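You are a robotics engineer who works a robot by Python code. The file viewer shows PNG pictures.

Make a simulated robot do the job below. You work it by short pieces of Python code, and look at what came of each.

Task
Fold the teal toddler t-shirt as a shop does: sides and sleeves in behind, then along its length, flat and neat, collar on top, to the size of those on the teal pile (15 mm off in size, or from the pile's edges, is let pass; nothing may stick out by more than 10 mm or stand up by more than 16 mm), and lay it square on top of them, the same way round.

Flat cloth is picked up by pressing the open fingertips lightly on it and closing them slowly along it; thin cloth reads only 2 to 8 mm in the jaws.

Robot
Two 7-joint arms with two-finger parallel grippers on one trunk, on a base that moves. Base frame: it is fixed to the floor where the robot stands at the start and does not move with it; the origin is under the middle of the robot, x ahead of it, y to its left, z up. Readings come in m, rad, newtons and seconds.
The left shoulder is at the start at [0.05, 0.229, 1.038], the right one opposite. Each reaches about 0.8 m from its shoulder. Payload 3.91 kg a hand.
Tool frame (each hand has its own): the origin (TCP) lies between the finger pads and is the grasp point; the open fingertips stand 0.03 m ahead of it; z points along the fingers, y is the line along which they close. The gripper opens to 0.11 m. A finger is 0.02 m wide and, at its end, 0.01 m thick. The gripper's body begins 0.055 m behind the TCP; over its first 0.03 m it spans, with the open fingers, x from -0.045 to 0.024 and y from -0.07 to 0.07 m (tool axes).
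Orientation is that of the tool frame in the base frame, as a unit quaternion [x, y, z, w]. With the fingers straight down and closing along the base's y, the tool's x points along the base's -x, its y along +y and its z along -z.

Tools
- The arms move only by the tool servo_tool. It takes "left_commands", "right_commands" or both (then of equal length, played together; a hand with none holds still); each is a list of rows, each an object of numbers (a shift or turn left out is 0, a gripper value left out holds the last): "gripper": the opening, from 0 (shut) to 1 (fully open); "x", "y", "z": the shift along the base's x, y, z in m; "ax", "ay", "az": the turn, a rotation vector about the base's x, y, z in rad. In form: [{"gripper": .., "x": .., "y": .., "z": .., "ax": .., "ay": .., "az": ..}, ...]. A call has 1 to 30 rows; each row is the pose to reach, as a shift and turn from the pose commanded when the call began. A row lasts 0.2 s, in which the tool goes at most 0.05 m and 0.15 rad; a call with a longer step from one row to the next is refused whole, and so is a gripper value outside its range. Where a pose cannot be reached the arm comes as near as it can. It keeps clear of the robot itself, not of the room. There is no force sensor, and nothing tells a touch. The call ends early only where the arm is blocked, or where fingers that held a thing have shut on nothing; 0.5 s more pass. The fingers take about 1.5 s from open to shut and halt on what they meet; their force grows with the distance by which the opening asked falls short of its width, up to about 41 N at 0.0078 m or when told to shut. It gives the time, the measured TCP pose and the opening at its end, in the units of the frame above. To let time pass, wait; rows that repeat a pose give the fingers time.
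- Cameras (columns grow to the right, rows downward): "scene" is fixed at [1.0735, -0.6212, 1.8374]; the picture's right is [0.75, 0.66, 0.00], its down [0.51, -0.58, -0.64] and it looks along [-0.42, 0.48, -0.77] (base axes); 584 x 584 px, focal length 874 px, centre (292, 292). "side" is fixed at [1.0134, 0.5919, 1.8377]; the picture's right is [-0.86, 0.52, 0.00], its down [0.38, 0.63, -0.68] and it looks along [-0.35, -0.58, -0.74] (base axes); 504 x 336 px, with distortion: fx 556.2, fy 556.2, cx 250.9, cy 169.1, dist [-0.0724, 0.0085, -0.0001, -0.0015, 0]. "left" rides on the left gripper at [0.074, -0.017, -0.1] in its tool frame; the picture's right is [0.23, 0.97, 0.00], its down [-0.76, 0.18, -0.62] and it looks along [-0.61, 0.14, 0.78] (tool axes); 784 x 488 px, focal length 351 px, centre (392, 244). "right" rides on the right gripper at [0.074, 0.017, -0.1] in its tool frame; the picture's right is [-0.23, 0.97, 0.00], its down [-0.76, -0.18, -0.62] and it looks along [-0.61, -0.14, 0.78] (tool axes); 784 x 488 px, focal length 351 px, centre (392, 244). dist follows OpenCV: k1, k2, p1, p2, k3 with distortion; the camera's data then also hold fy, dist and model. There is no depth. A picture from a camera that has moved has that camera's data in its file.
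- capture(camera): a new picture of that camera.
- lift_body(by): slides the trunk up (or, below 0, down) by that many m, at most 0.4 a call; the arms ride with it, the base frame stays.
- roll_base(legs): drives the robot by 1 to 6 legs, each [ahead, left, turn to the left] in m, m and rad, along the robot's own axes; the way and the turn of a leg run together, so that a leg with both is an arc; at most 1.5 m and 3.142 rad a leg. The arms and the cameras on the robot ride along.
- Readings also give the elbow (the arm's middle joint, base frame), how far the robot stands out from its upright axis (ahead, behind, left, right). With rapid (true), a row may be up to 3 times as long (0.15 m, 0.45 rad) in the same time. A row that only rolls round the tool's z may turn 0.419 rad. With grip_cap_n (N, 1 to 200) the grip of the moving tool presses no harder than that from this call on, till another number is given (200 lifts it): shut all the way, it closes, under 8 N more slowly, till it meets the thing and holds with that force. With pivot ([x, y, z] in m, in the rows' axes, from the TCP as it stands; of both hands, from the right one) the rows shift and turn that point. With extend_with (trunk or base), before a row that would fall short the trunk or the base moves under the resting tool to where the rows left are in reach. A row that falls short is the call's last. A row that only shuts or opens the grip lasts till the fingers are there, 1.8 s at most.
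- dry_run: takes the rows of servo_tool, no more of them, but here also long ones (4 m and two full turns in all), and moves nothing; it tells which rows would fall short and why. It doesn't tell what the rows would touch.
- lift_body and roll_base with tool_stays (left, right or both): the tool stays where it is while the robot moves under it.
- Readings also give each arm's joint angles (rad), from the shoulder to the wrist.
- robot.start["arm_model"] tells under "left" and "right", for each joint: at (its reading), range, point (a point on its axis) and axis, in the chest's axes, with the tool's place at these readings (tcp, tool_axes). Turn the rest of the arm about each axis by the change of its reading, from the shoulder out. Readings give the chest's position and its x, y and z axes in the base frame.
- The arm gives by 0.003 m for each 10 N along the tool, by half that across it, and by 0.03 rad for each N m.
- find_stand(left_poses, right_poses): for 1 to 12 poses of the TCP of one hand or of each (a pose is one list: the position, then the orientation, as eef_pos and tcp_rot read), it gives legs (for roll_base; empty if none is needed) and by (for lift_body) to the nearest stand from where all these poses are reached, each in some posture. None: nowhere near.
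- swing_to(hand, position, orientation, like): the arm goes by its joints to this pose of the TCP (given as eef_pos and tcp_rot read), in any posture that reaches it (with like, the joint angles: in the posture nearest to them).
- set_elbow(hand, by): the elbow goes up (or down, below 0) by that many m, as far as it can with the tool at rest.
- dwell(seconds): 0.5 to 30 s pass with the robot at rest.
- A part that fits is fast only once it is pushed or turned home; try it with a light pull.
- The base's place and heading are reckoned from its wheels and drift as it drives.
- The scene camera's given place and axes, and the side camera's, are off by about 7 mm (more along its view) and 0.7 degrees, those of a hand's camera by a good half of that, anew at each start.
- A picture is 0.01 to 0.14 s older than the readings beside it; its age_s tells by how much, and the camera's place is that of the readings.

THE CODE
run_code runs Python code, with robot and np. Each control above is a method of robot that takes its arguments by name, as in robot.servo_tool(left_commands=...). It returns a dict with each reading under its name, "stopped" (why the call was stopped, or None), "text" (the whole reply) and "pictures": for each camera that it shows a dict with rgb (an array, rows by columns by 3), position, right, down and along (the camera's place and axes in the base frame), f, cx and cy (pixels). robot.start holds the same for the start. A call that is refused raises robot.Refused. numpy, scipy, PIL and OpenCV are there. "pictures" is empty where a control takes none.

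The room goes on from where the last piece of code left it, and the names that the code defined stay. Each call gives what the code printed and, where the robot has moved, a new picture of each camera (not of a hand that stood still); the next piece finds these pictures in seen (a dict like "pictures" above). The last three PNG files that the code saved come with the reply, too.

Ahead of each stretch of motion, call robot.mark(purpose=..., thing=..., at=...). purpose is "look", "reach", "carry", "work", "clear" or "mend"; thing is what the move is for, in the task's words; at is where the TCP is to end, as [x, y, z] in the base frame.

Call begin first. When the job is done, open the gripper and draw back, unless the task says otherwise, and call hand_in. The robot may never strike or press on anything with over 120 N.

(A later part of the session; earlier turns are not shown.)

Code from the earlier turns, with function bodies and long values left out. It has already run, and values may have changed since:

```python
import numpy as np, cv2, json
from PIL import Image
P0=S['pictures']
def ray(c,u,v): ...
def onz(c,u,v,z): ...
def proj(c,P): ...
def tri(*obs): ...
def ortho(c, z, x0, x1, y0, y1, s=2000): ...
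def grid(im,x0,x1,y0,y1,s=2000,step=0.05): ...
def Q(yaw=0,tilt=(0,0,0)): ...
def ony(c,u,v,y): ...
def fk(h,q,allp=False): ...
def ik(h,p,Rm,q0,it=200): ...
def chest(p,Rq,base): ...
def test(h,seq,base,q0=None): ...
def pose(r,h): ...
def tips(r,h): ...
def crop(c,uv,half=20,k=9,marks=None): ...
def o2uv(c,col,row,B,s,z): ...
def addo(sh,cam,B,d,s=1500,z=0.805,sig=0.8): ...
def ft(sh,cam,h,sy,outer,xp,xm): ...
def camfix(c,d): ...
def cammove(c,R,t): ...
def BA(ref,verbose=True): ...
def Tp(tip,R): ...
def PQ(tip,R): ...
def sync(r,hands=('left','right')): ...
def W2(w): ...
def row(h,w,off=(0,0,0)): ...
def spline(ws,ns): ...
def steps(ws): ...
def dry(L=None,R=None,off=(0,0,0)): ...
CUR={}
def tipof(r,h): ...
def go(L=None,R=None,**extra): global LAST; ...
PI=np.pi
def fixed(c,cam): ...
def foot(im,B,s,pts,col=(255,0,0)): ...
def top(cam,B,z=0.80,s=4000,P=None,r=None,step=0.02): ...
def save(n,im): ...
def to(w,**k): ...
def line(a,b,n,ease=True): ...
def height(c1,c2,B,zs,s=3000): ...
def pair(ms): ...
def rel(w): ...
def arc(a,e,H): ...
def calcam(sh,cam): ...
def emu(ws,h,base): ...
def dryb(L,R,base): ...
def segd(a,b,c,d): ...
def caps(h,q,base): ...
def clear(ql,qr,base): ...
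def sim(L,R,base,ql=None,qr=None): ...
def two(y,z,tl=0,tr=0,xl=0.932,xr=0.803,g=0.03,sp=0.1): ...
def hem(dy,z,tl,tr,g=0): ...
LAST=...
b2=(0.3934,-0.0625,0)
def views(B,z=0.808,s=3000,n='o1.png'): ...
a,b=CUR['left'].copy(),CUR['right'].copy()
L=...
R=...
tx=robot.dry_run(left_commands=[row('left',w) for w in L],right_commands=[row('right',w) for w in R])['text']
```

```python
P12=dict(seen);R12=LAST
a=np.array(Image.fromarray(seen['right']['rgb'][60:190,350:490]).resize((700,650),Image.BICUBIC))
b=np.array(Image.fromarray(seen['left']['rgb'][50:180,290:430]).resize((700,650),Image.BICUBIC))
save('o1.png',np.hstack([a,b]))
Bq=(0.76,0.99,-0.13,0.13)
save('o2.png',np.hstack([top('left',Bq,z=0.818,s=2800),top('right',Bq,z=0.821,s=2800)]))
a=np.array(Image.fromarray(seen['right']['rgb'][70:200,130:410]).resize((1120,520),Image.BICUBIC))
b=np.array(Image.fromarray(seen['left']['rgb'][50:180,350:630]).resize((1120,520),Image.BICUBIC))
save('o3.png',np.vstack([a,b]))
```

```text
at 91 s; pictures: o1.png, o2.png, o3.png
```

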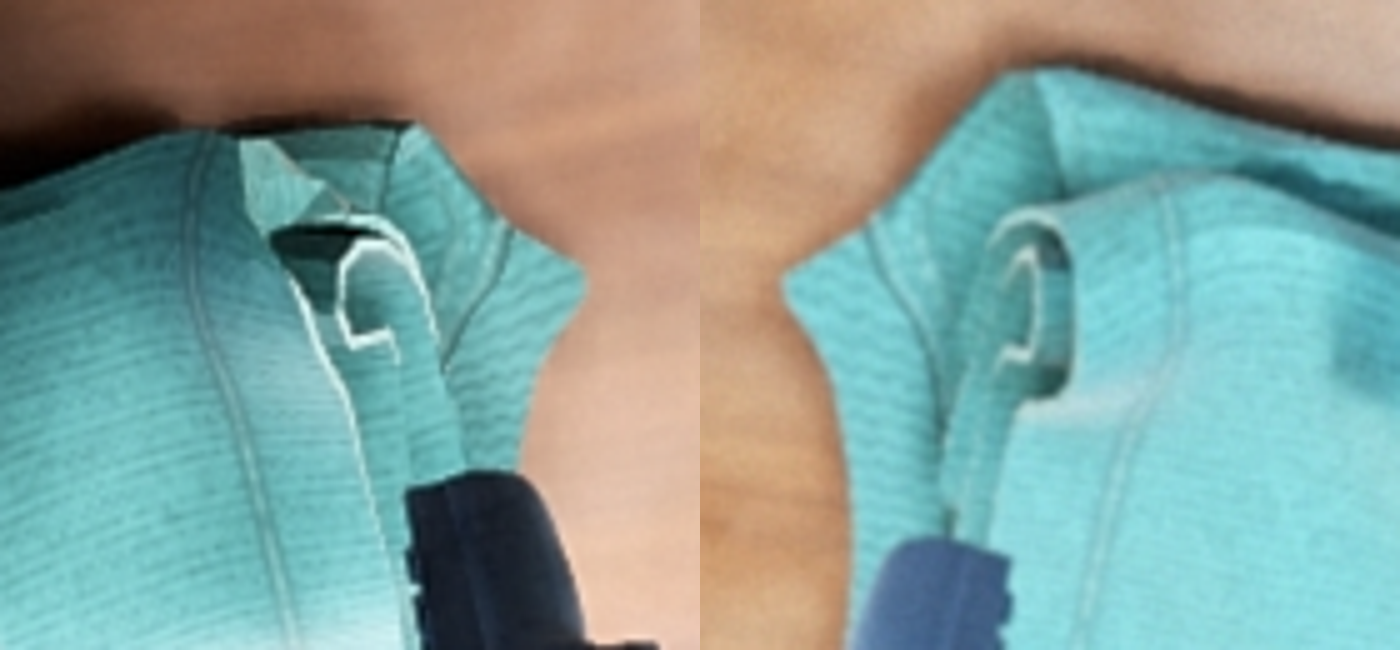

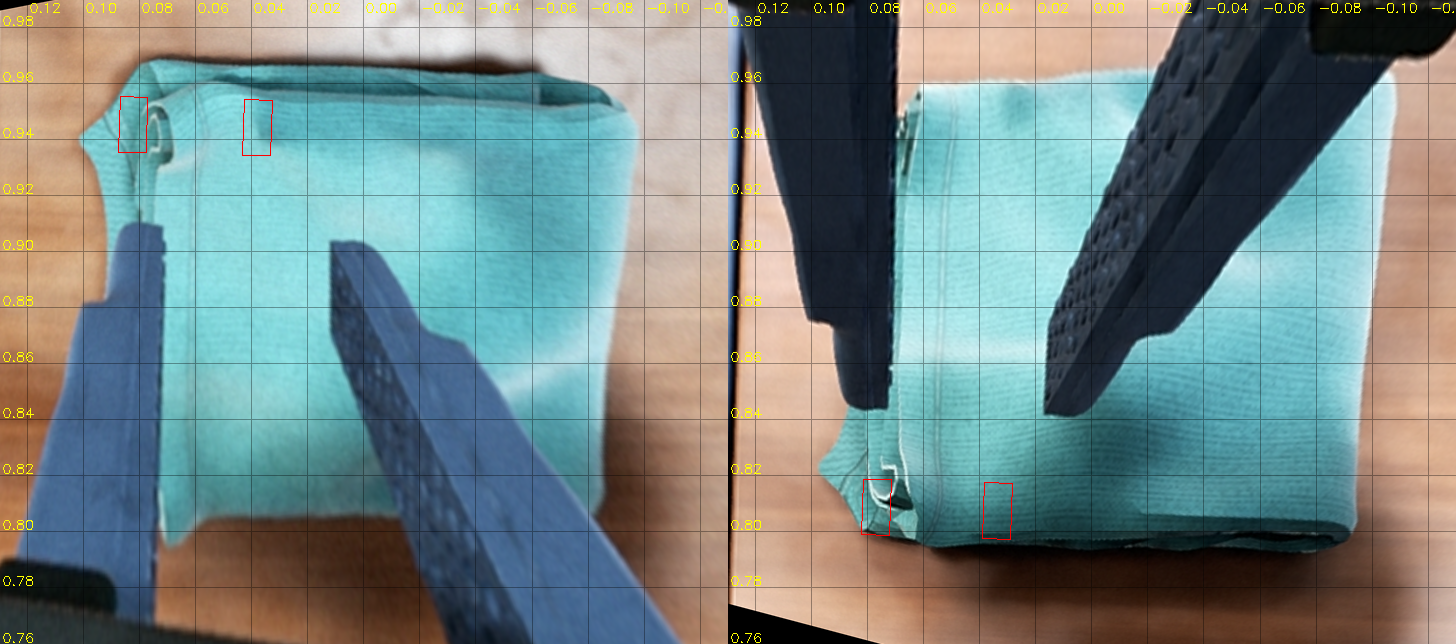

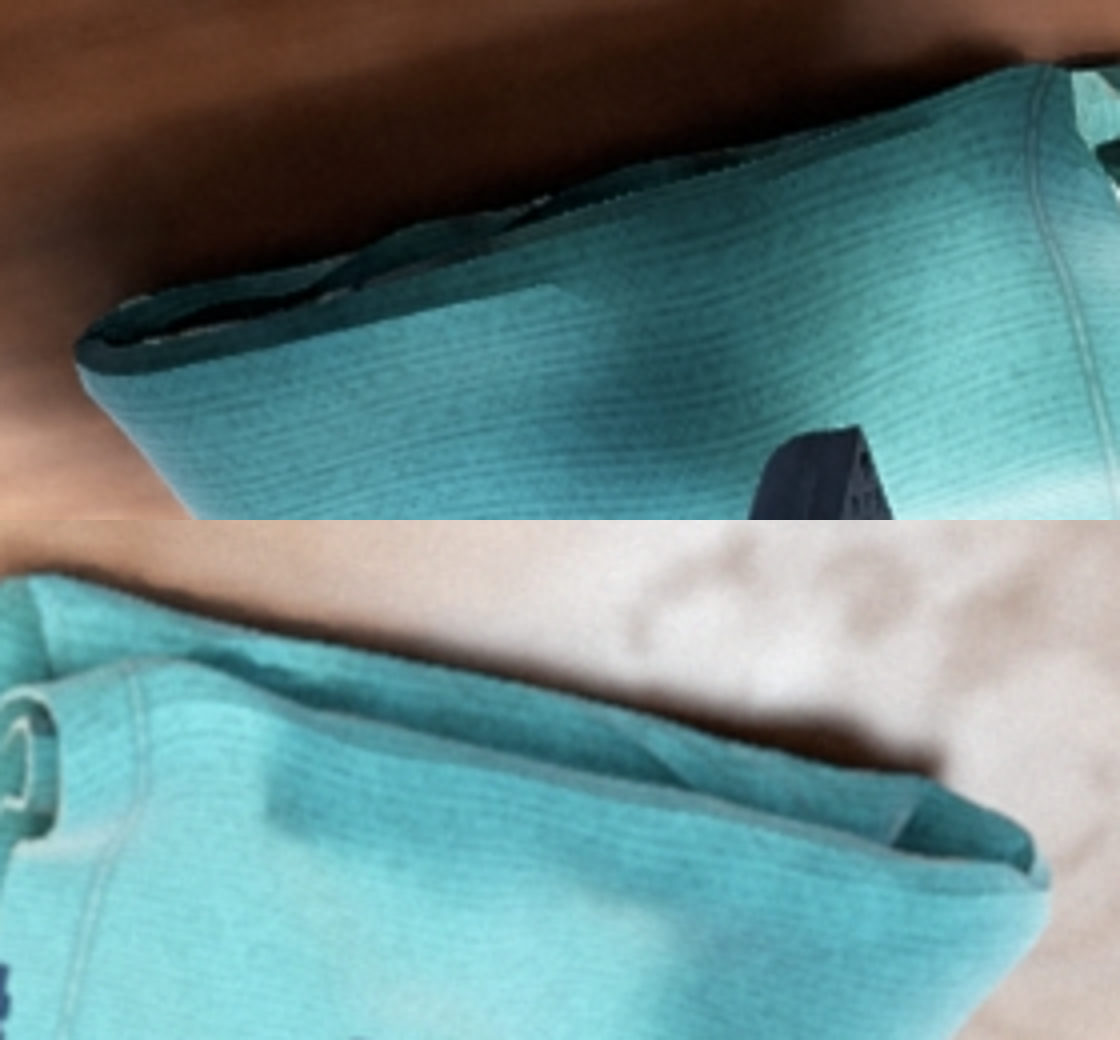

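```python
a,b=CUR['left'].copy(),CUR['right'].copy()
hl=to(a,x=0.938,y=-0.088,z=0.84,rx=0.1,g=0.036,yaw=PI-0.005);hr=to(b,x=0.812,y=-0.091,z=0.843,rx=0.1,g=0.036,yaw=-0.005)
L=spline([a,to(hl,y=-0.04,z=0.875,rx=0.04),hl],[6,5]);R=spline([b,to(hr,y=-0.043,z=0.877,rx=0.04),hr],[6,5])
_=sim(L[1::3],R[1::3],b2)
print(dryb([*L,to(hl,z=0.80),to(hl,y=-0.05,z=0.95,rx=0),to(hl,x=0.91,y=-0.1,z=1.09,rx=-0.1)],[*R,to(hr,z=0.80),to(hr,y=-0.05,z=0.95,rx=0),to(hr,x=0.784,y=-0.1,z=1.09,rx=-0.1)],b2))
tx=robot.dry_run(left_commands=[row('left',w) for w in L],right_commands=[row('right',w) for w in R])['text'];print(tx)
if 'every row' in tx:
    robot.mark(purpose="reach",thing="teal toddler t-shirt",at=[0.941,-0.091,0.83])
    r=go(L,R)
```

```text
[0.942 0.021 0.891] err 0.000 0.000 (np.float64(0.03), 'fore', 'wrist') [ 1.87  0.26 -1.89  1.09 -1.1   1.54  0.75] [ 1.88  0.03 -1.68  1.54 -1.36  1.46 -1.64]
[ 0.938 -0.027  0.879] err 0.000 0.000 (np.float64(0.024), 'fore', 'wrist') [ 1.85  0.09 -1.9   0.98 -1.11  1.56  0.82] [ 1.87  0.2  -1.7   1.69 -1.39  1.43 -1.66]
[ 0.938 -0.063  0.864] err 0.000 0.000 (np.float64(0.022), 'fore', 'wrist') [ 1.81 -0.05 -1.92  0.84 -1.12  1.59  0.83] [ 1.84  0.33 -1.72  1.81 -1.43  1.38 -1.68]
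[ 0.938 -0.088  0.84 ] err 0.000 0.000 (np.float64(0.022), 'fore', 'wrist') [ 1.75 -0.17 -1.95  0.71 -1.14  1.59  0.81] [ 1.8   0.43 -1.76  1.89 -1.49  1.31 -1.7 ]
every row is in reach
every row is in reach
left tip [ 0.9373 -0.0874  0.8401] err mm [-0.7  0.7  0.1] rot [-0.004 -0.     0.001] w 0.0348 q [1.749, -0.159, -1.932, 0.723, -1.154, 1.592, 0.822] elbow [0.7429, 0.0989, 1.0851]
right tip [ 0.8117 -0.091   0.8426] err mm [-0.3  0.1 -0.4] rot [-0.002 -0.    -0.003] w 0.0362 q [1.805, 0.431, -1.761, 1.887, -1.484, 1.311, -1.695] elbow [0.726, -0.4032, 1.1019]
t 93.5 chest [0.3933, -0.0623, 1.0389]
at 93 s; pictures: scene, right, left, side
```

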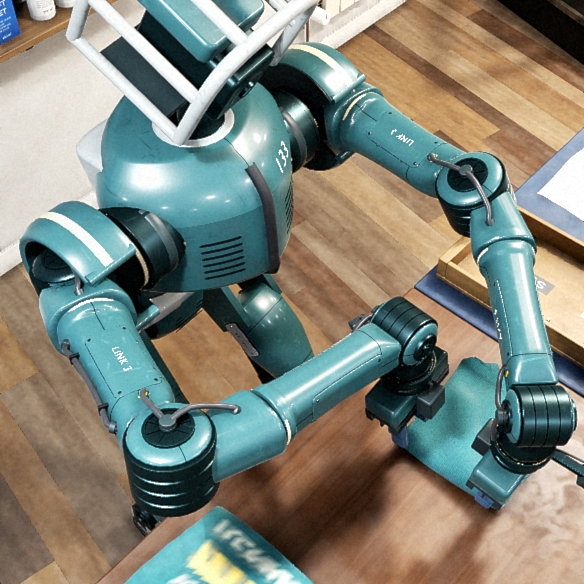

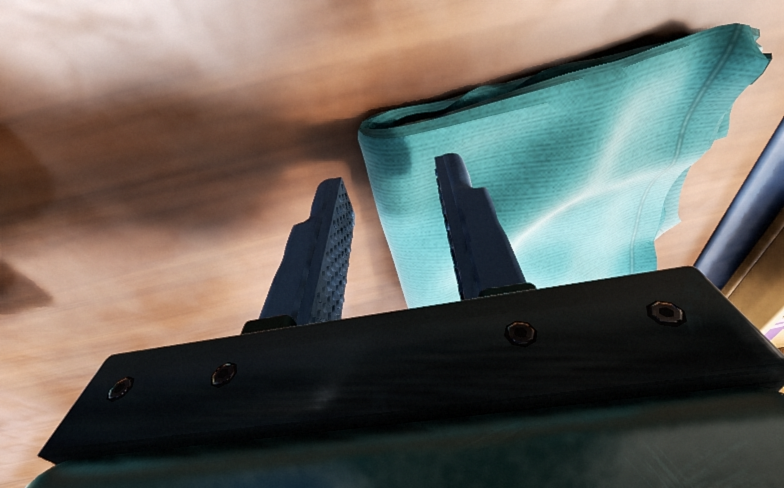

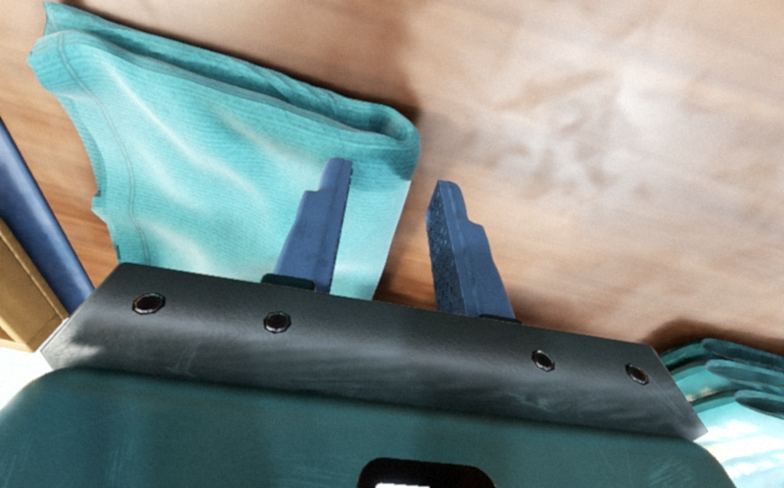

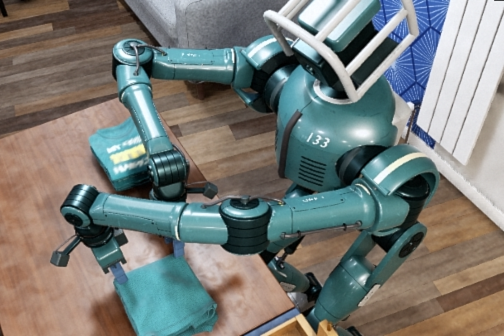

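```python
P13=dict(seen);R13=LAST
save('o1.png',np.hstack([top('left',(0.87,0.99,-0.13,0.01),z=0.807,s=5000),top('right',(0.76,0.88,-0.13,0.01),z=0.809,s=5000)]))
zs=np.arange(0.80,0.85,0.001)
for cam,xs in[('left',[0.935,0.90]),('right',[0.815,0.845])]:
    for x in xs:
        print(cam,x,[(y,)+tuple(np.round(height(fixed(P12[cam],cam),fixed(P13[cam],cam),(x-0.012,x+0.012,y-0.012,y+0.012),zs),3)) for y in[-0.045,-0.015,0.02,0.055]])
save('o2.png',np.hstack([top('scene',Bq,z=0.812,s=2800),top('side',Bq,z=0.812,s=2800)]))
```

```text
left 0.935 [(-0.045, np.float64(0.802), np.float64(0.193)), (-0.015, np.float64(0.8), np.float64(0.572)), (0.02, np.float64(0.8), np.float64(0.234)), (0.055, np.float64(0.848), np.float64(0.274))]
left 0.9 [(-0.045, np.float64(0.8), np.float64(0.32)), (-0.015, np.float64(0.811), np.float64(0.425)), (0.02, np.float64(0.83), np.float64(0.143)), (0.055, np.float64(0.821), np.float64(0.472))]
right 0.815 [(-0.045, np.float64(0.803), np.float64(0.712)), (-0.015, np.float64(0.801), np.float64(0.679)), (0.02, np.float64(0.807), np.float64(0.665)), (0.055, np.float64(0.829), np.float64(0.579))]
right 0.845 [(-0.045, np.float64(0.843), np.float64(0.096)), (-0.015, np.float64(0.835), np.float64(0.246)), (0.02, np.float64(0.814), np.float64(0.267)), (0.055, np.float64(0.815), np.float64(0.425))]
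at 93 s; pictures: o1.png, o2.png
```

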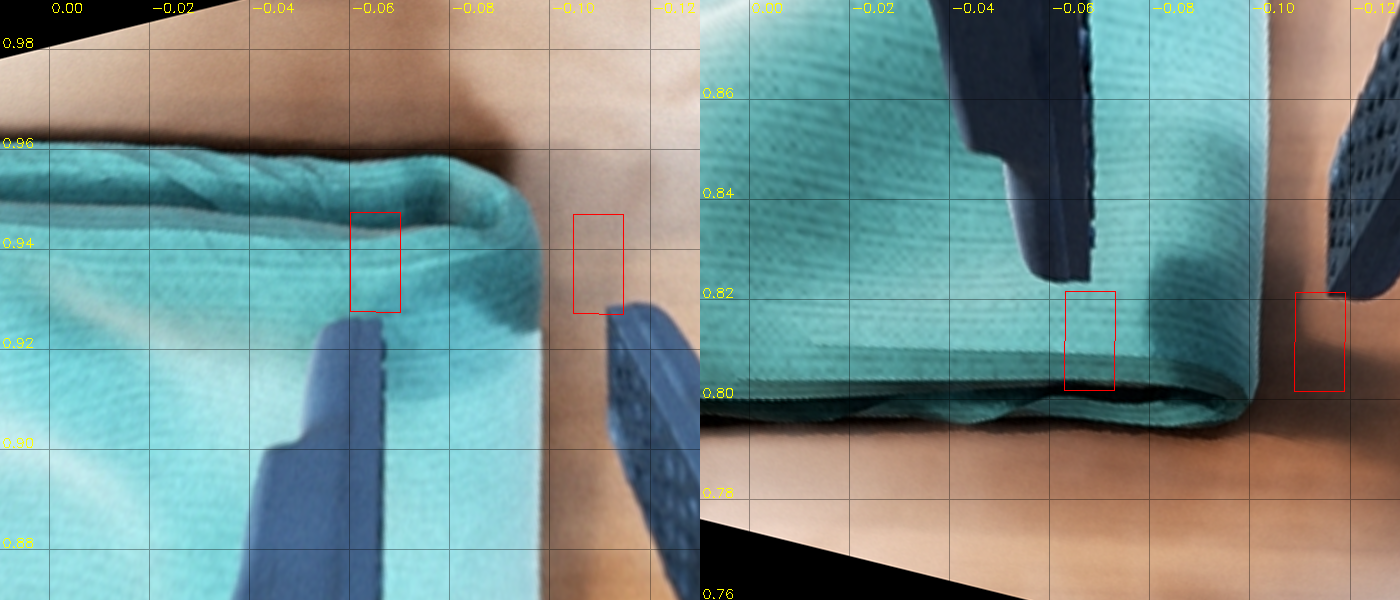

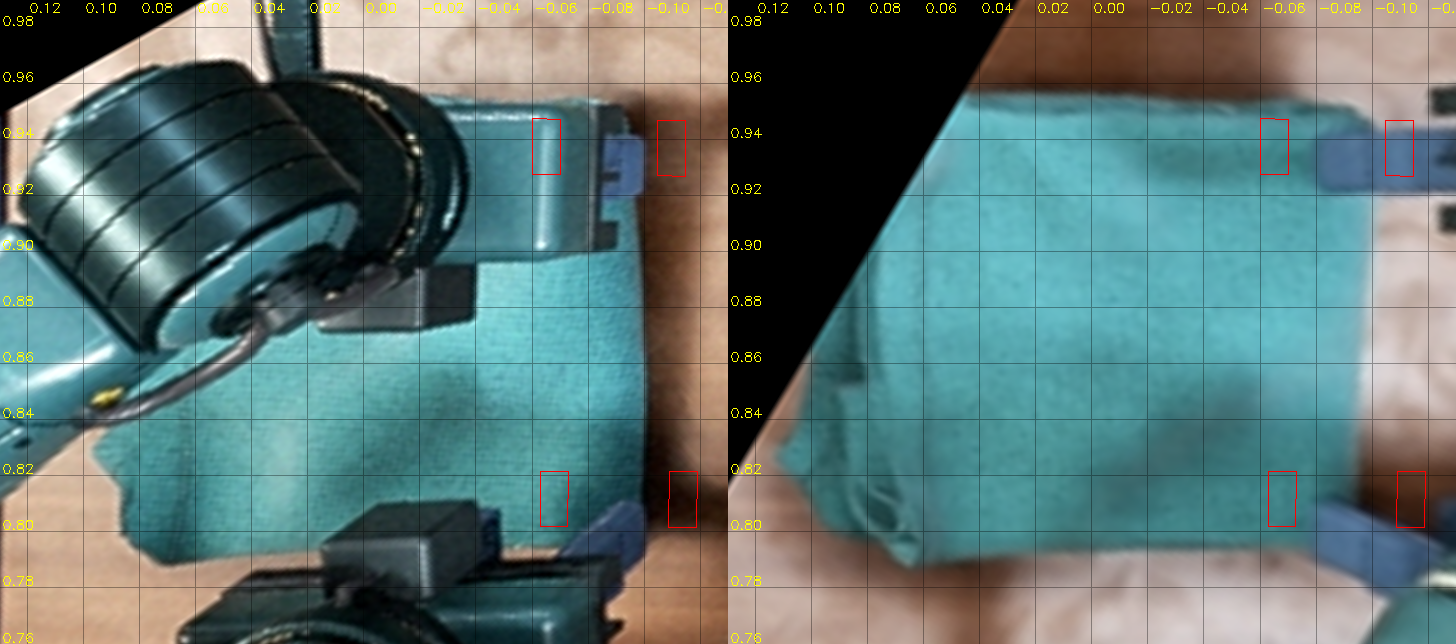

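```python
a,b=CUR['left'].copy(),CUR['right'].copy()
L=line(a,to(a,x=0.937,y=-0.0875,z=0.7985),6);R=line(b,to(b,x=0.8125,y=-0.0905,z=0.8035),6)
robot.mark(purpose="reach",thing="teal toddler t-shirt",at=[0.94,-0.0905,0.828])
r=go(L,R)
```

```text
left tip [ 0.9369 -0.0879  0.8015] err mm [-0.2 -0.3  3. ] rot [-0.002 -0.004  0.001] w 0.0348 q [1.682, -0.164, -1.957, 0.723, -1.185, 1.531, 0.826] elbow [0.7448, 0.0969, 1.0648]
right tip [ 0.8124 -0.0903  0.8046] err mm [-0.2  0.3  1.1] rot [-0.002 -0.002 -0.003] w 0.0362 q [1.737, 0.419, -1.81, 1.883, -1.569, 1.255, -1.674] elbow [0.7309, -0.3998, 1.0818]
t 95.1 chest [0.3929, -0.0625, 1.039]
at 95 s; pictures: scene, right, left, side
```

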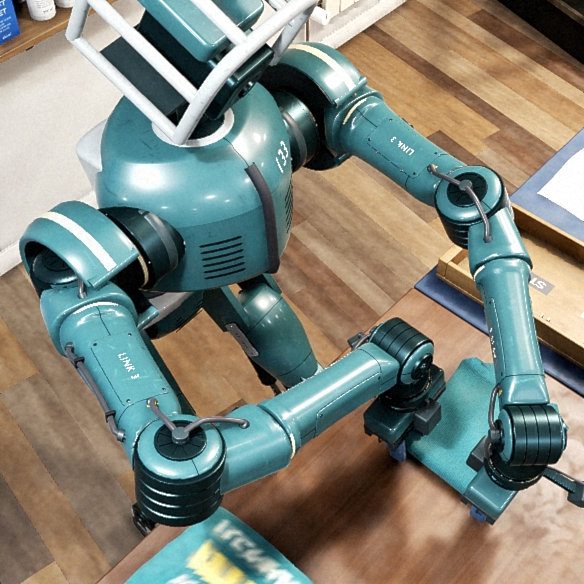

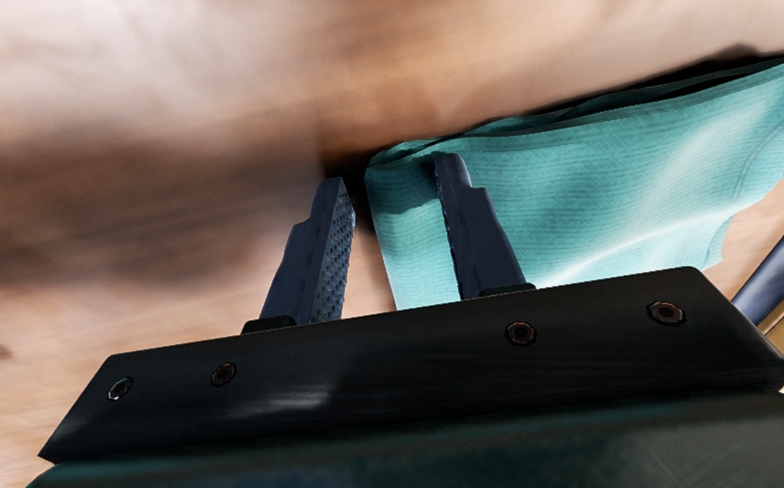

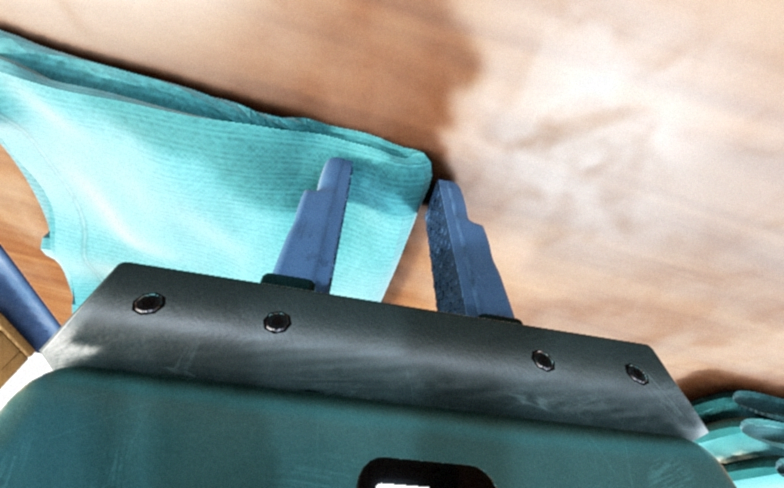

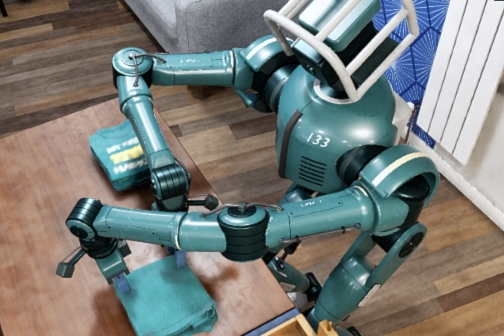

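```python
a,b=to(CUR['left'],z=0.7997),to(CUR['right'],z=0.8032)
ea=to(a,y=a[1]+0.0135,z=a[2]+0.0013,g=0.007);eb=to(b,y=b[1]+0.014,z=b[2]+0.0013,g=0.007)
L=np.vstack([line(a,ea,8,False),[to(ea,g=0)]]);R=np.vstack([line(b,eb,8,False),[to(eb,g=0)]])
robot.mark(purpose="reach",thing="teal toddler t-shirt",at=[0.94,-0.077,0.831])
r=go(L,R)
PP=views((0.76,0.99,-0.13,0.13),s=2800,z=0.812)
```

```text
left tip [ 0.9362 -0.0755  0.8036] err mm [-0.9 -1.4  2.6] rot [-0.002 -0.002 -0.005] w 0.0088 q [1.696, -0.115, -1.957, 0.789, -1.187, 1.522, 0.834] elbow [0.748, 0.1121, 1.0699]
right tip [ 0.8124 -0.0767  0.8064] err mm [-0.2 -0.2  1.9] rot [ 0.    -0.004 -0.005] w 0.0085 q [1.735, 0.379, -1.801, 1.859, -1.569, 1.258, -1.653] elbow [0.735, -0.388, 1.082]
t 102.6 chest [0.3928, -0.0626, 1.0389]
at 103 s; pictures: scene, right, left, side, o1.png
```

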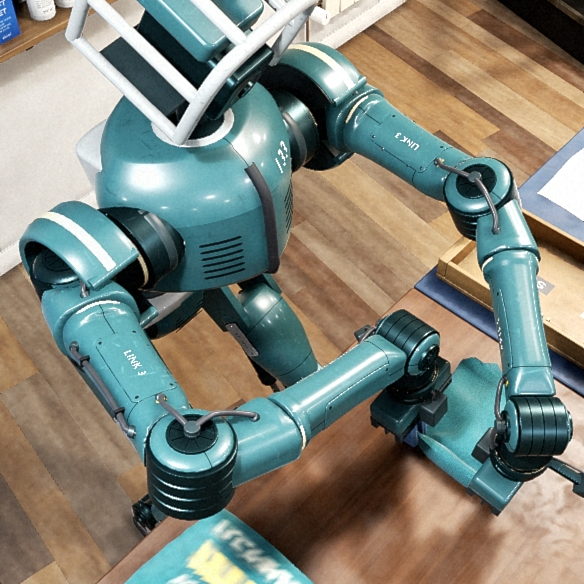

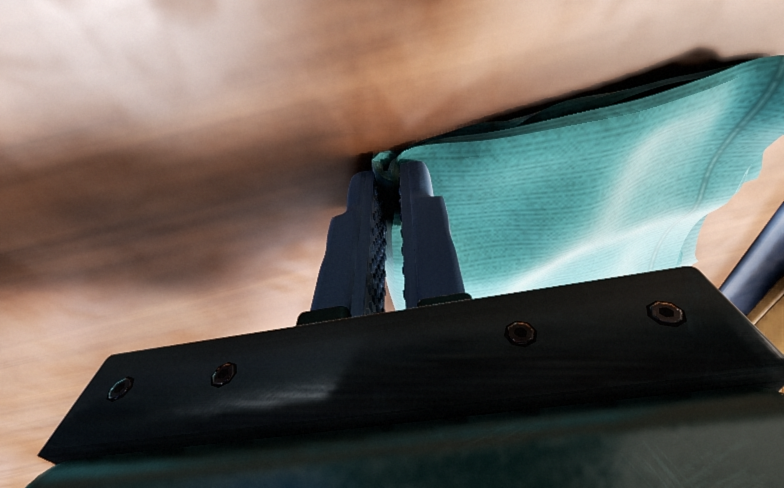

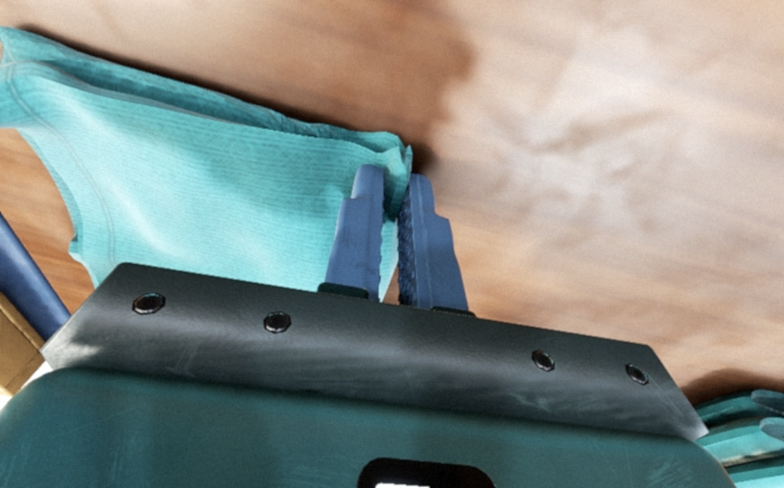

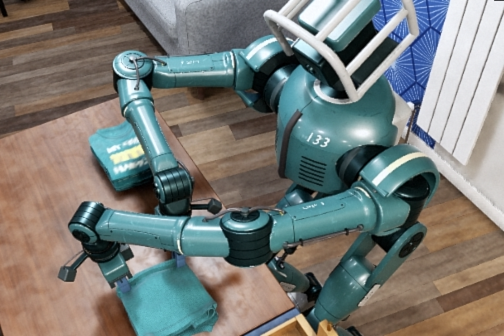

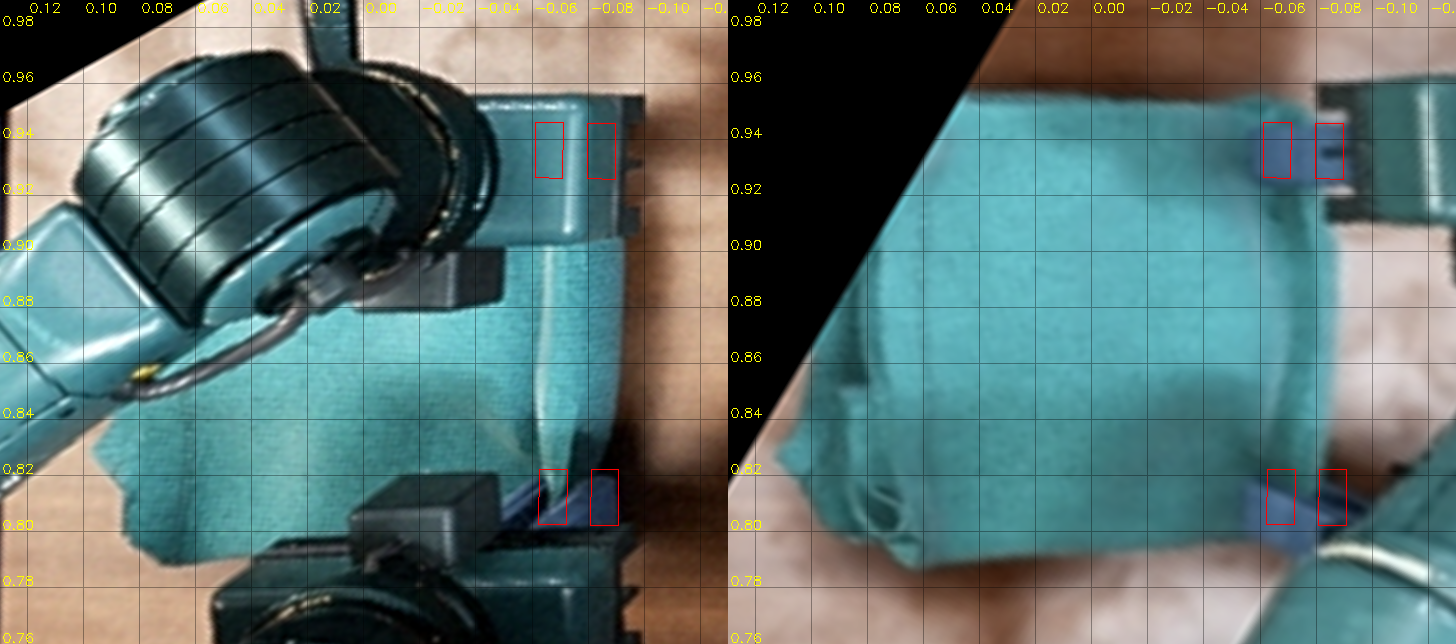

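```python
GA,GB=CUR['left'].copy(),CUR['right'].copy()
DX=GA[0]-GB[0];DY=GA[1]-GB[1];DZ=GA[2]-GB[2];print(DX,DY,DZ)
def pk(x,y,z,tl,tr=None,g=0,sp=0.1,dy=0):
    tr=tl if tr is None else tr
    return to(GA,x=x+DX/2,y=y+DY/2+dy,z=z+DZ/2,rx=tl,g=g,ry=sp),to(GB,x=x-DX/2,y=y-DY/2-dy,z=z-DZ/2,rx=tr,g=g,ry=-sp)
s3=[pk(0.78,-0.45,1.06,-0.1),pk(0.768,-0.55,1.06,-0.2),pk(0.768,-0.53,1.02,-0.3),pk(0.77,-0.45,0.99,-0.5),pk(0.772,-0.38,0.93,-0.7,-0.65),pk(0.772,-0.346,0.875,-0.8,-0.7),pk(0.772,-0.30,0.88,-0.6,-0.5),pk(0.772,-0.30,0.96,-0.3)]
for bb in[(0.39,-0.40,0),(0.35,-0.40,0),(0.32,-0.38,0),(0.30,-0.40,0),(0.33,-0.36,0)]:
    print(bb,dryb(*zip(*s3),bb))
_=sim(*zip(*s3),(0.32,-0.39,0))
```

```text
0.12450000000000006 0.0025000000000000022 -0.0035000000000000586
(0.39, -0.4, 0) every row is in reach
(0.35, -0.4, 0) left hand would fall short: row 2 (row 2: the arm would meet the robot's body; short by 0.005 m and 0.0 rad; another posture of the arm reaches the last pose; with extend_with the robot looks for a place from which the rows are in reach)
(0.32, -0.38, 0) left hand would fall short: row 2 (row 2: joint 2, 6 at its end (1 is at the shoulder); short by 0.098 m and 0.105 rad; another posture of the arm reaches the last pose; with extend_with the robot looks for a place from which the rows are in reach)
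(0.3, -0.4, 0) left hand would fall short: row 1, 2 (row 1: the arm is stretched; short by 0.022 m and 0.017 rad; another posture of the arm reaches the last pose; with extend_with the robot looks for a place from which the rows are in reach)
(0.33, -0.36, 0) left hand would fall short: row 1, 2 (row 1: joint 2 at its end (1 is at the shoulder); short by 0.011 m and 0.0 rad; another posture of the arm reaches the last pose; with extend_with the robot looks for a place from which the rows are in reach)
[ 0.842 -0.449  1.058] err 0.000 0.000 (np.float64(0.001), 'fore', 'body') [ 2.04 -0.31 -1.73  0.3  -0.99  1.93  0.69] [ 2.19  0.36 -1.55  1.63 -1.09  1.84 -1.83]
[ 0.83  -0.549  1.058] err 0.097 0.000 (np.float64(0.056), 'wrist', 'wrist') [ 2.04 -0.34 -1.63  0.3  -0.97  1.8   0.83] [ 2.22  0.61 -1.57  1.81 -1.12  1.95 -1.92]
[ 0.83  -0.529  1.018] err 0.000 0.000 (np.float64(0.028), 'fore', 'wrist') [ 1.96 -0.27 -1.62  0.52 -0.96  1.65  0.87] [ 2.18  0.51 -1.64  1.85 -1.17  1.91 -1.83]
[ 0.832 -0.449  0.988] err 0.000 0.000 (np.float64(0.033), 'fore', 'wrist') [ 1.86  0.21 -1.58  1.14 -0.96  1.38  0.93] [ 2.14  0.14 -1.72  1.65 -1.18  1.96 -1.71]
[ 0.834 -0.379  0.928] err 0.000 0.000 (np.float64(0.03), 'fore', 'wrist') [ 1.68  0.53 -1.55  1.39 -0.95  1.2   0.78] [ 2.03 -0.2  -1.83  1.39 -1.22  1.97 -1.68]
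[ 0.834 -0.345  0.873] err 0.000 0.000 (np.float64(0.028), 'fore', 'wrist') [ 1.52  0.65 -1.53  1.44 -0.92  1.11  0.62] [ 1.91 -0.37 -1.92  1.22 -1.27  1.95 -1.69]
[ 0.834 -0.299  0.878] err 0.000 0.000 (np.float64(0.028), 'fore', 'wrist') [ 1.63  0.68 -1.6   1.44 -1.    1.26  0.67] [ 1.89 -0.37 -1.81  1.17 -1.3   1.86 -1.68]
[ 0.834 -0.299  0.958] err 0.000 0.000 (np.float64(0.022), 'fore', 'wrist') [ 1.88  0.5  -1.65  1.31 -1.05  1.55  0.83] [ 2.02 -0.22 -1.63  1.27 -1.24  1.84 -1.69]
at 103 s; pictures: scene, side
```

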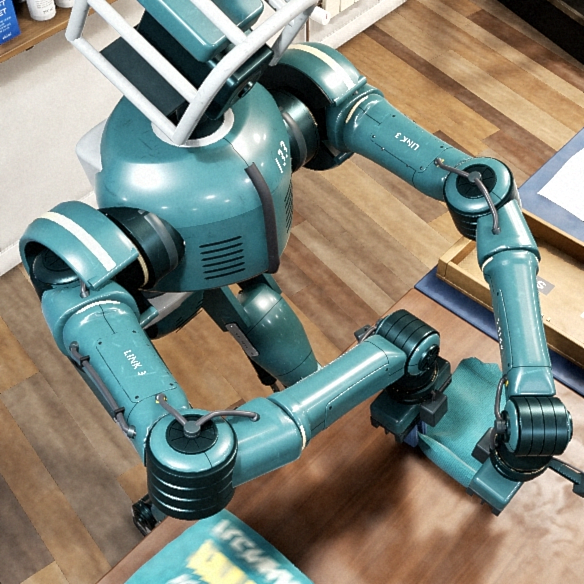

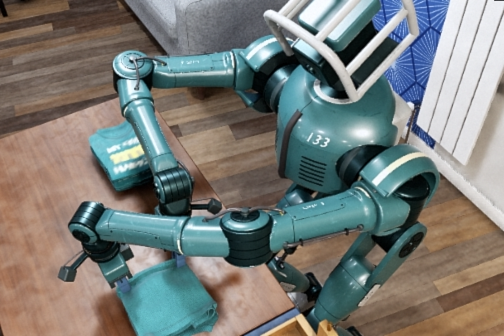

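```python
w=[(GA,GB),pk(0.8745,-0.073,0.825,0.1),pk(0.8745,-0.055,0.90,0.03,0.08),pk(0.873,-0.04,0.99,-0.15,0.0),pk(0.845,-0.045,1.045,-0.25,-0.05),pk(0.79,-0.065,1.06,-0.3,-0.1)]
L=spline([i[0] for i in w],[3,5,6,5,5]);R=spline([i[1] for i in w],[3,5,6,5,5])
_=sim(L[2::3],R[2::3],b2)
tx=robot.dry_run(left_commands=[row('left',w) for w in L],right_commands=[row('right',w) for w in R])['text'];print(tx)
if 'every row' in tx:
    robot.mark(purpose="carry",thing="teal toddler t-shirt",at=[0.837,-0.33,0.90])
    r=go(L,R)
```

```text
[ 0.937 -0.072  0.823] err 0.000 0.000 (np.float64(0.023), 'fore', 'wrist') [ 1.73 -0.1  -1.94  0.8  -1.17  1.55  0.84] [ 1.77  0.38 -1.77  1.85 -1.52  1.29 -1.67]
[ 0.937 -0.062  0.866] err 0.000 0.000 (np.float64(0.027), 'fore', 'wrist') [ 1.81 -0.04 -1.9   0.86 -1.14  1.59  0.84] [ 1.83  0.35 -1.71  1.82 -1.43  1.36 -1.68]
[ 0.937 -0.051  0.914] err 0.000 0.000 (np.float64(0.032), 'fore', 'wrist') [ 1.88  0.03 -1.85  0.89 -1.09  1.63  0.82] [ 1.91  0.3  -1.65  1.74 -1.34  1.46 -1.7 ]
[ 0.936 -0.041  0.96 ] err 0.000 0.000 (np.float64(0.039), 'fore', 'wrist') [ 1.94  0.1  -1.79  0.91 -1.04  1.66  0.8 ] [ 1.99  0.23 -1.6   1.64 -1.25  1.57 -1.73]
[ 0.933 -0.039  1.001] err 0.000 0.000 (np.float64(0.045), 'fore', 'body') [ 1.98  0.13 -1.74  0.9  -0.99  1.69  0.78] [ 2.06  0.18 -1.56  1.55 -1.19  1.67 -1.76]
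[ 0.915 -0.042  1.037] err 0.000 0.000 (np.float64(0.049), 'wrist', 'wrist') [ 2.03  0.19 -1.69  0.97 -0.94  1.7   0.84] [ 2.13  0.17 -1.53  1.53 -1.13  1.75 -1.74]
[ 0.889 -0.049  1.052] err 0.000 0.000 (np.float64(0.048), 'wrist', 'wrist') [ 2.06  0.24 -1.66  1.1  -0.9   1.66  0.92] [ 2.18  0.18 -1.5   1.58 -1.08  1.79 -1.69]
[ 0.852 -0.064  1.058] err 0.000 0.000 (np.float64(0.046), 'wrist', 'wrist') [ 2.09  0.3  -1.63  1.27 -0.87  1.6   1.04] [ 2.22  0.22 -1.46  1.7  -1.01  1.81 -1.6 ]
every row is in reach
left tip [ 0.8516 -0.0635  1.0579] err mm [-0.5  0.3 -0.4] rot [-0.003  0.003 -0.003] w 0.0049 q [2.101, 0.3, -1.644, 1.278, -0.859, 1.588, 1.033] elbow [0.705, 0.239, 1.191]
right tip [ 0.7275 -0.0665  1.0612] err mm [-0.3 -0.2 -0.6] rot [-0.    -0.002 -0.001] w 0.0077 q [2.246, 0.222, -1.497, 1.702, -0.991, 1.78, -1.607] elbow [0.6819, -0.3409, 1.2329]
t 107.9 chest [0.3934, -0.0625, 1.04]
at 108 s; pictures: scene, right, left, side
```

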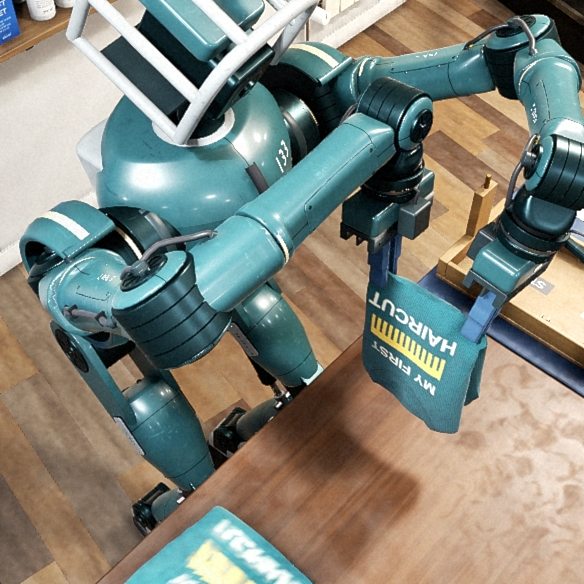

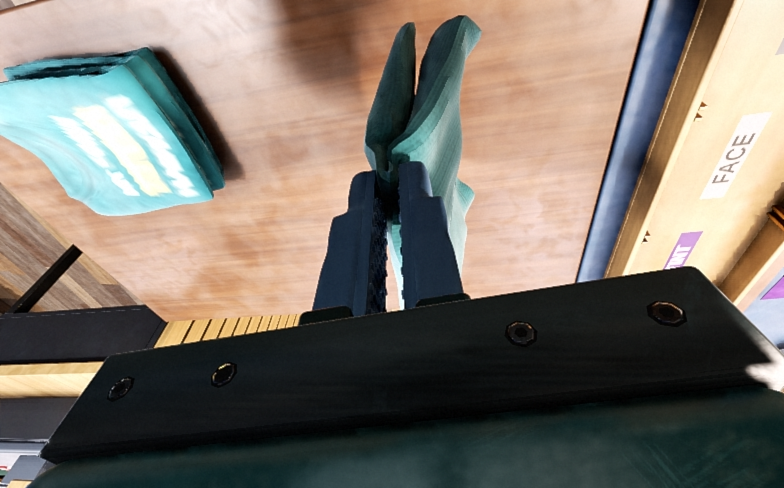

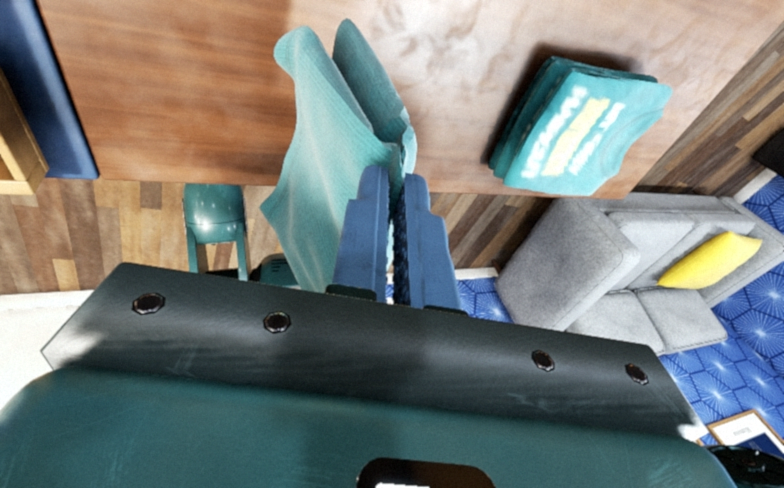

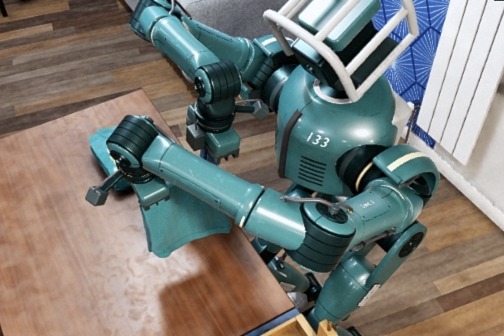

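```python
P14=dict(seen);R14=LAST
sdc=fixed(P0['side'],'side')
print('sofa foot',onz(sdc,603/3,297/3,0),'sofa bottom',onz(sdc,585/3,250/3,0.13),onz(sdc,880/3,155/3,0.13))
a=np.array(Image.fromarray(seen['scene']['rgb'][240:450,340:520]).resize((720,840),Image.BICUBIC))
b=np.array(Image.fromarray(seen['side']['rgb'][160:272,140:236]).resize((720,840),Image.BICUBIC))
save('o1.png',np.hstack([a,b]))
a=np.array(Image.fromarray(seen['right']['rgb'][0:260,320:510]).resize((684,936),Image.BICUBIC))
b=np.array(Image.fromarray(seen['left']['rgb'][0:260,250:440]).resize((684,936),Image.BICUBIC))
save('o2.png',np.hstack([a,b]))
```

```text
sofa foot [ 0.1147 -1.4087  0.    ] sofa bottom [ 0.1491 -1.3871  0.13  ] [-0.4077 -1.3554  0.13  ]
at 108 s; pictures: o1.png, o2.png
```

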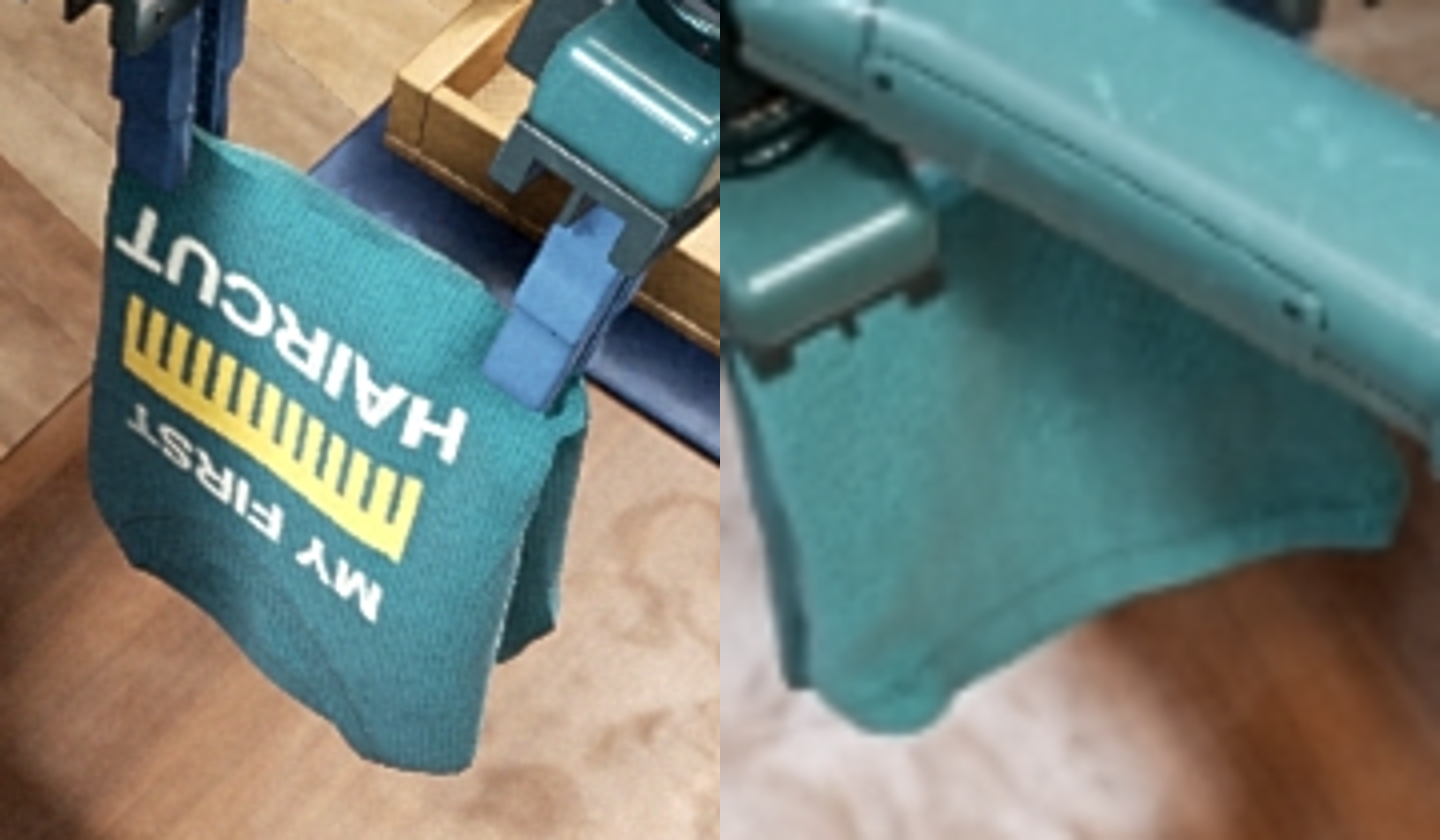

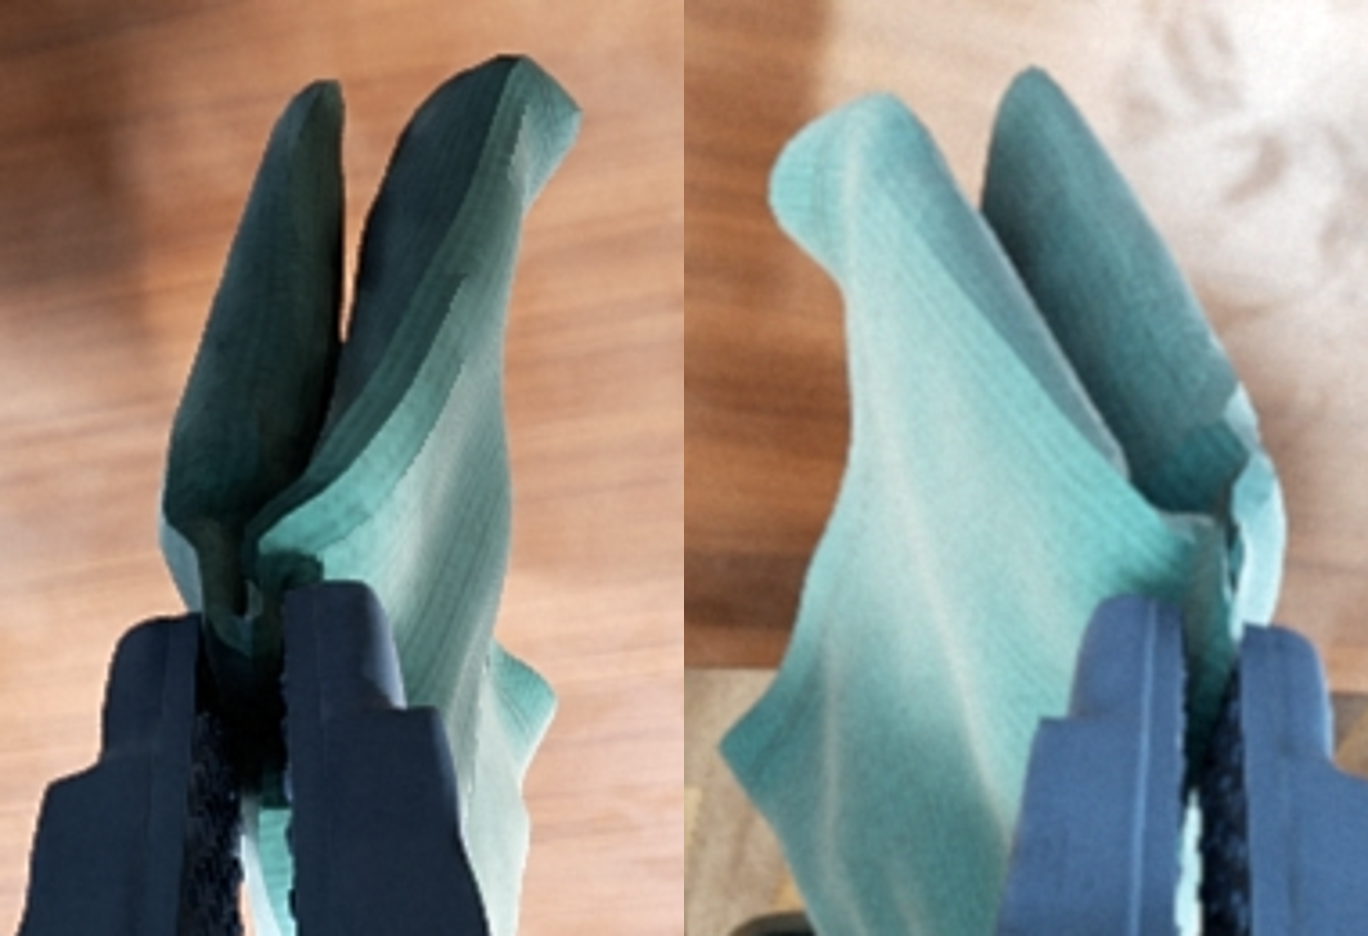

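```python
s3=[pk(0.772,-0.52,1.055,-0.3,-0.1),pk(0.768,-0.575,1.04,-0.35,-0.1),pk(0.768,-0.572,1.002,-0.35,-0.15),pk(0.769,-0.50,1.0,-0.45,-0.25),pk(0.77,-0.45,0.985,-0.55,-0.4),pk(0.771,-0.39,0.94,-0.75,-0.6),pk(0.772,-0.355,0.89,-0.9,-0.75),pk(0.772,-0.340,0.872,-0.95,-0.8),pk(0.772,-0.31,0.885,-0.8,-0.65),pk(0.772,-0.29,0.93,-0.6,-0.4)]
for bb in[(0.393,-0.39,0),(0.393,-0.41,0),(0.393,-0.43,0),(0.41,-0.40,0),(0.375,-0.41,0)]:
    print(bb,dryb(*zip(*s3),bb))
_=sim(*zip(*s3),(0.393,-0.40,0))
```

```text
(0.393, -0.39, 0) right hand would fall short: row 8, 9 (row 8: joint 2, 6 at its end (1 is at the shoulder); short by 0.01 m and 0.017 rad; another posture of the arm reaches the last pose; with extend_with the robot looks for a place from which the rows are in reach)
(0.393, -0.41, 0) right hand would fall short: row 8, 9, 10 (row 8: joint 2, 6 at its end (1 is at the shoulder); short by 0.026 m and 0.052 rad; another posture of the arm reaches the last pose; with extend_with the robot looks for a place from which the rows are in reach)
(0.393, -0.43, 0) right hand would fall short: row 7, 8, 9, 10 (row 7: the arm would meet the robot's body; short by 0.03 m and 0.07 rad; no clear posture reaches the last pose from here; it does with the base 0.0 m ahead and 0.1 to the left; it does with the tool turned by [0.192, 0.175, -0.052] rad about the base axes; with extend_with the robot looks for a place from which the rows are in reach)
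(0.41, -0.4, 0) right hand would fall short: row 7, 8, 9 (row 7: the arm would meet the robot's body; short by 0.011 m and 0.017 rad; another posture of the arm reaches the last pose; with extend_with the robot looks for a place from which the rows are in reach)
(0.375, -0.41, 0) right hand would fall short: row 8, 9, 10 (row 8: joint 2, 6 at its end (1 is at the shoulder); short by 0.026 m and 0.052 rad; another posture of the arm reaches the last pose; with extend_with the robot looks for a place from which the rows are in reach)
[ 0.834 -0.519  1.053] err 0.000 0.000 (np.float64(0.047), 'wrist', 'wrist') [ 2.1  -0.03 -1.63  1.05 -0.85  1.54  1.12] [ 2.25  0.61 -1.47  2.   -0.96  1.85 -1.67]
[ 0.83  -0.574  1.038] err 0.000 0.000 (np.float64(0.051), 'wrist', 'wrist') [ 2.07 -0.16 -1.63  0.94 -0.85  1.47  1.13] [ 2.22  0.8  -1.47  2.11 -0.99  1.88 -1.75]
[ 0.83  -0.571  1.   ] err 0.000 0.000 (np.float64(0.047), 'wrist', 'wrist') [ 2.02 -0.12 -1.66  1.05 -0.88  1.38  1.16] [ 2.17  0.78 -1.52  2.19 -1.06  1.83 -1.7 ]
[ 0.831 -0.499  0.998] err 0.000 0.000 (np.float64(0.045), 'wrist', 'wrist') [ 1.99  0.19 -1.65  1.38 -0.9   1.27  1.16] [ 2.19  0.46 -1.56  2.05 -1.04  1.81 -1.55]
[ 0.832 -0.449  0.983] err 0.000 0.000 (np.float64(0.042), 'wrist', 'wrist') [ 1.94  0.4  -1.65  1.57 -0.91  1.18  1.1 ] [ 2.18  0.18 -1.63  1.9  -1.04  1.85 -1.48]
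[ 0.833 -0.389  0.938] err 0.000 0.000 (np.float64(0.042), 'wrist', 'wrist') [ 1.76  0.7  -1.63  1.76 -0.91  1.02  0.92] [ 2.12 -0.16 -1.75  1.64 -1.06  1.91 -1.46]
[ 0.834 -0.354  0.888] err 0.000 0.010 (np.float64(0.036), 'wrist', 'wrist') [ 1.56  0.85 -1.6   1.8  -0.86  0.92  0.67] [ 1.98 -0.37 -1.85  1.42 -1.13  1.98 -1.46]
[ 0.834 -0.339  0.87 ] err 0.000 0.052 (np.float64(0.011), 'body', 'body') [ 1.48  0.9  -1.58  1.79 -0.82  0.91  0.56] [ 1.92 -0.37 -1.89  1.31 -1.15  1.98 -1.48]
[ 0.834 -0.309  0.883] err 0.000 0.044 (np.float64(0.016), 'body', 'body') [ 1.6   0.93 -1.62  1.8  -0.89  1.04  0.67] [ 1.9  -0.37 -1.77  1.28 -1.22  1.98 -1.47]
[ 0.834 -0.289  0.928] err 0.000 0.000 (np.float64(0.046), 'wrist', 'wrist') [ 1.79  0.88 -1.64  1.77 -0.94  1.25  0.82] [ 1.98 -0.34 -1.61  1.37 -1.21  1.89 -1.46]
at 109 s; pictures: scene, side
```

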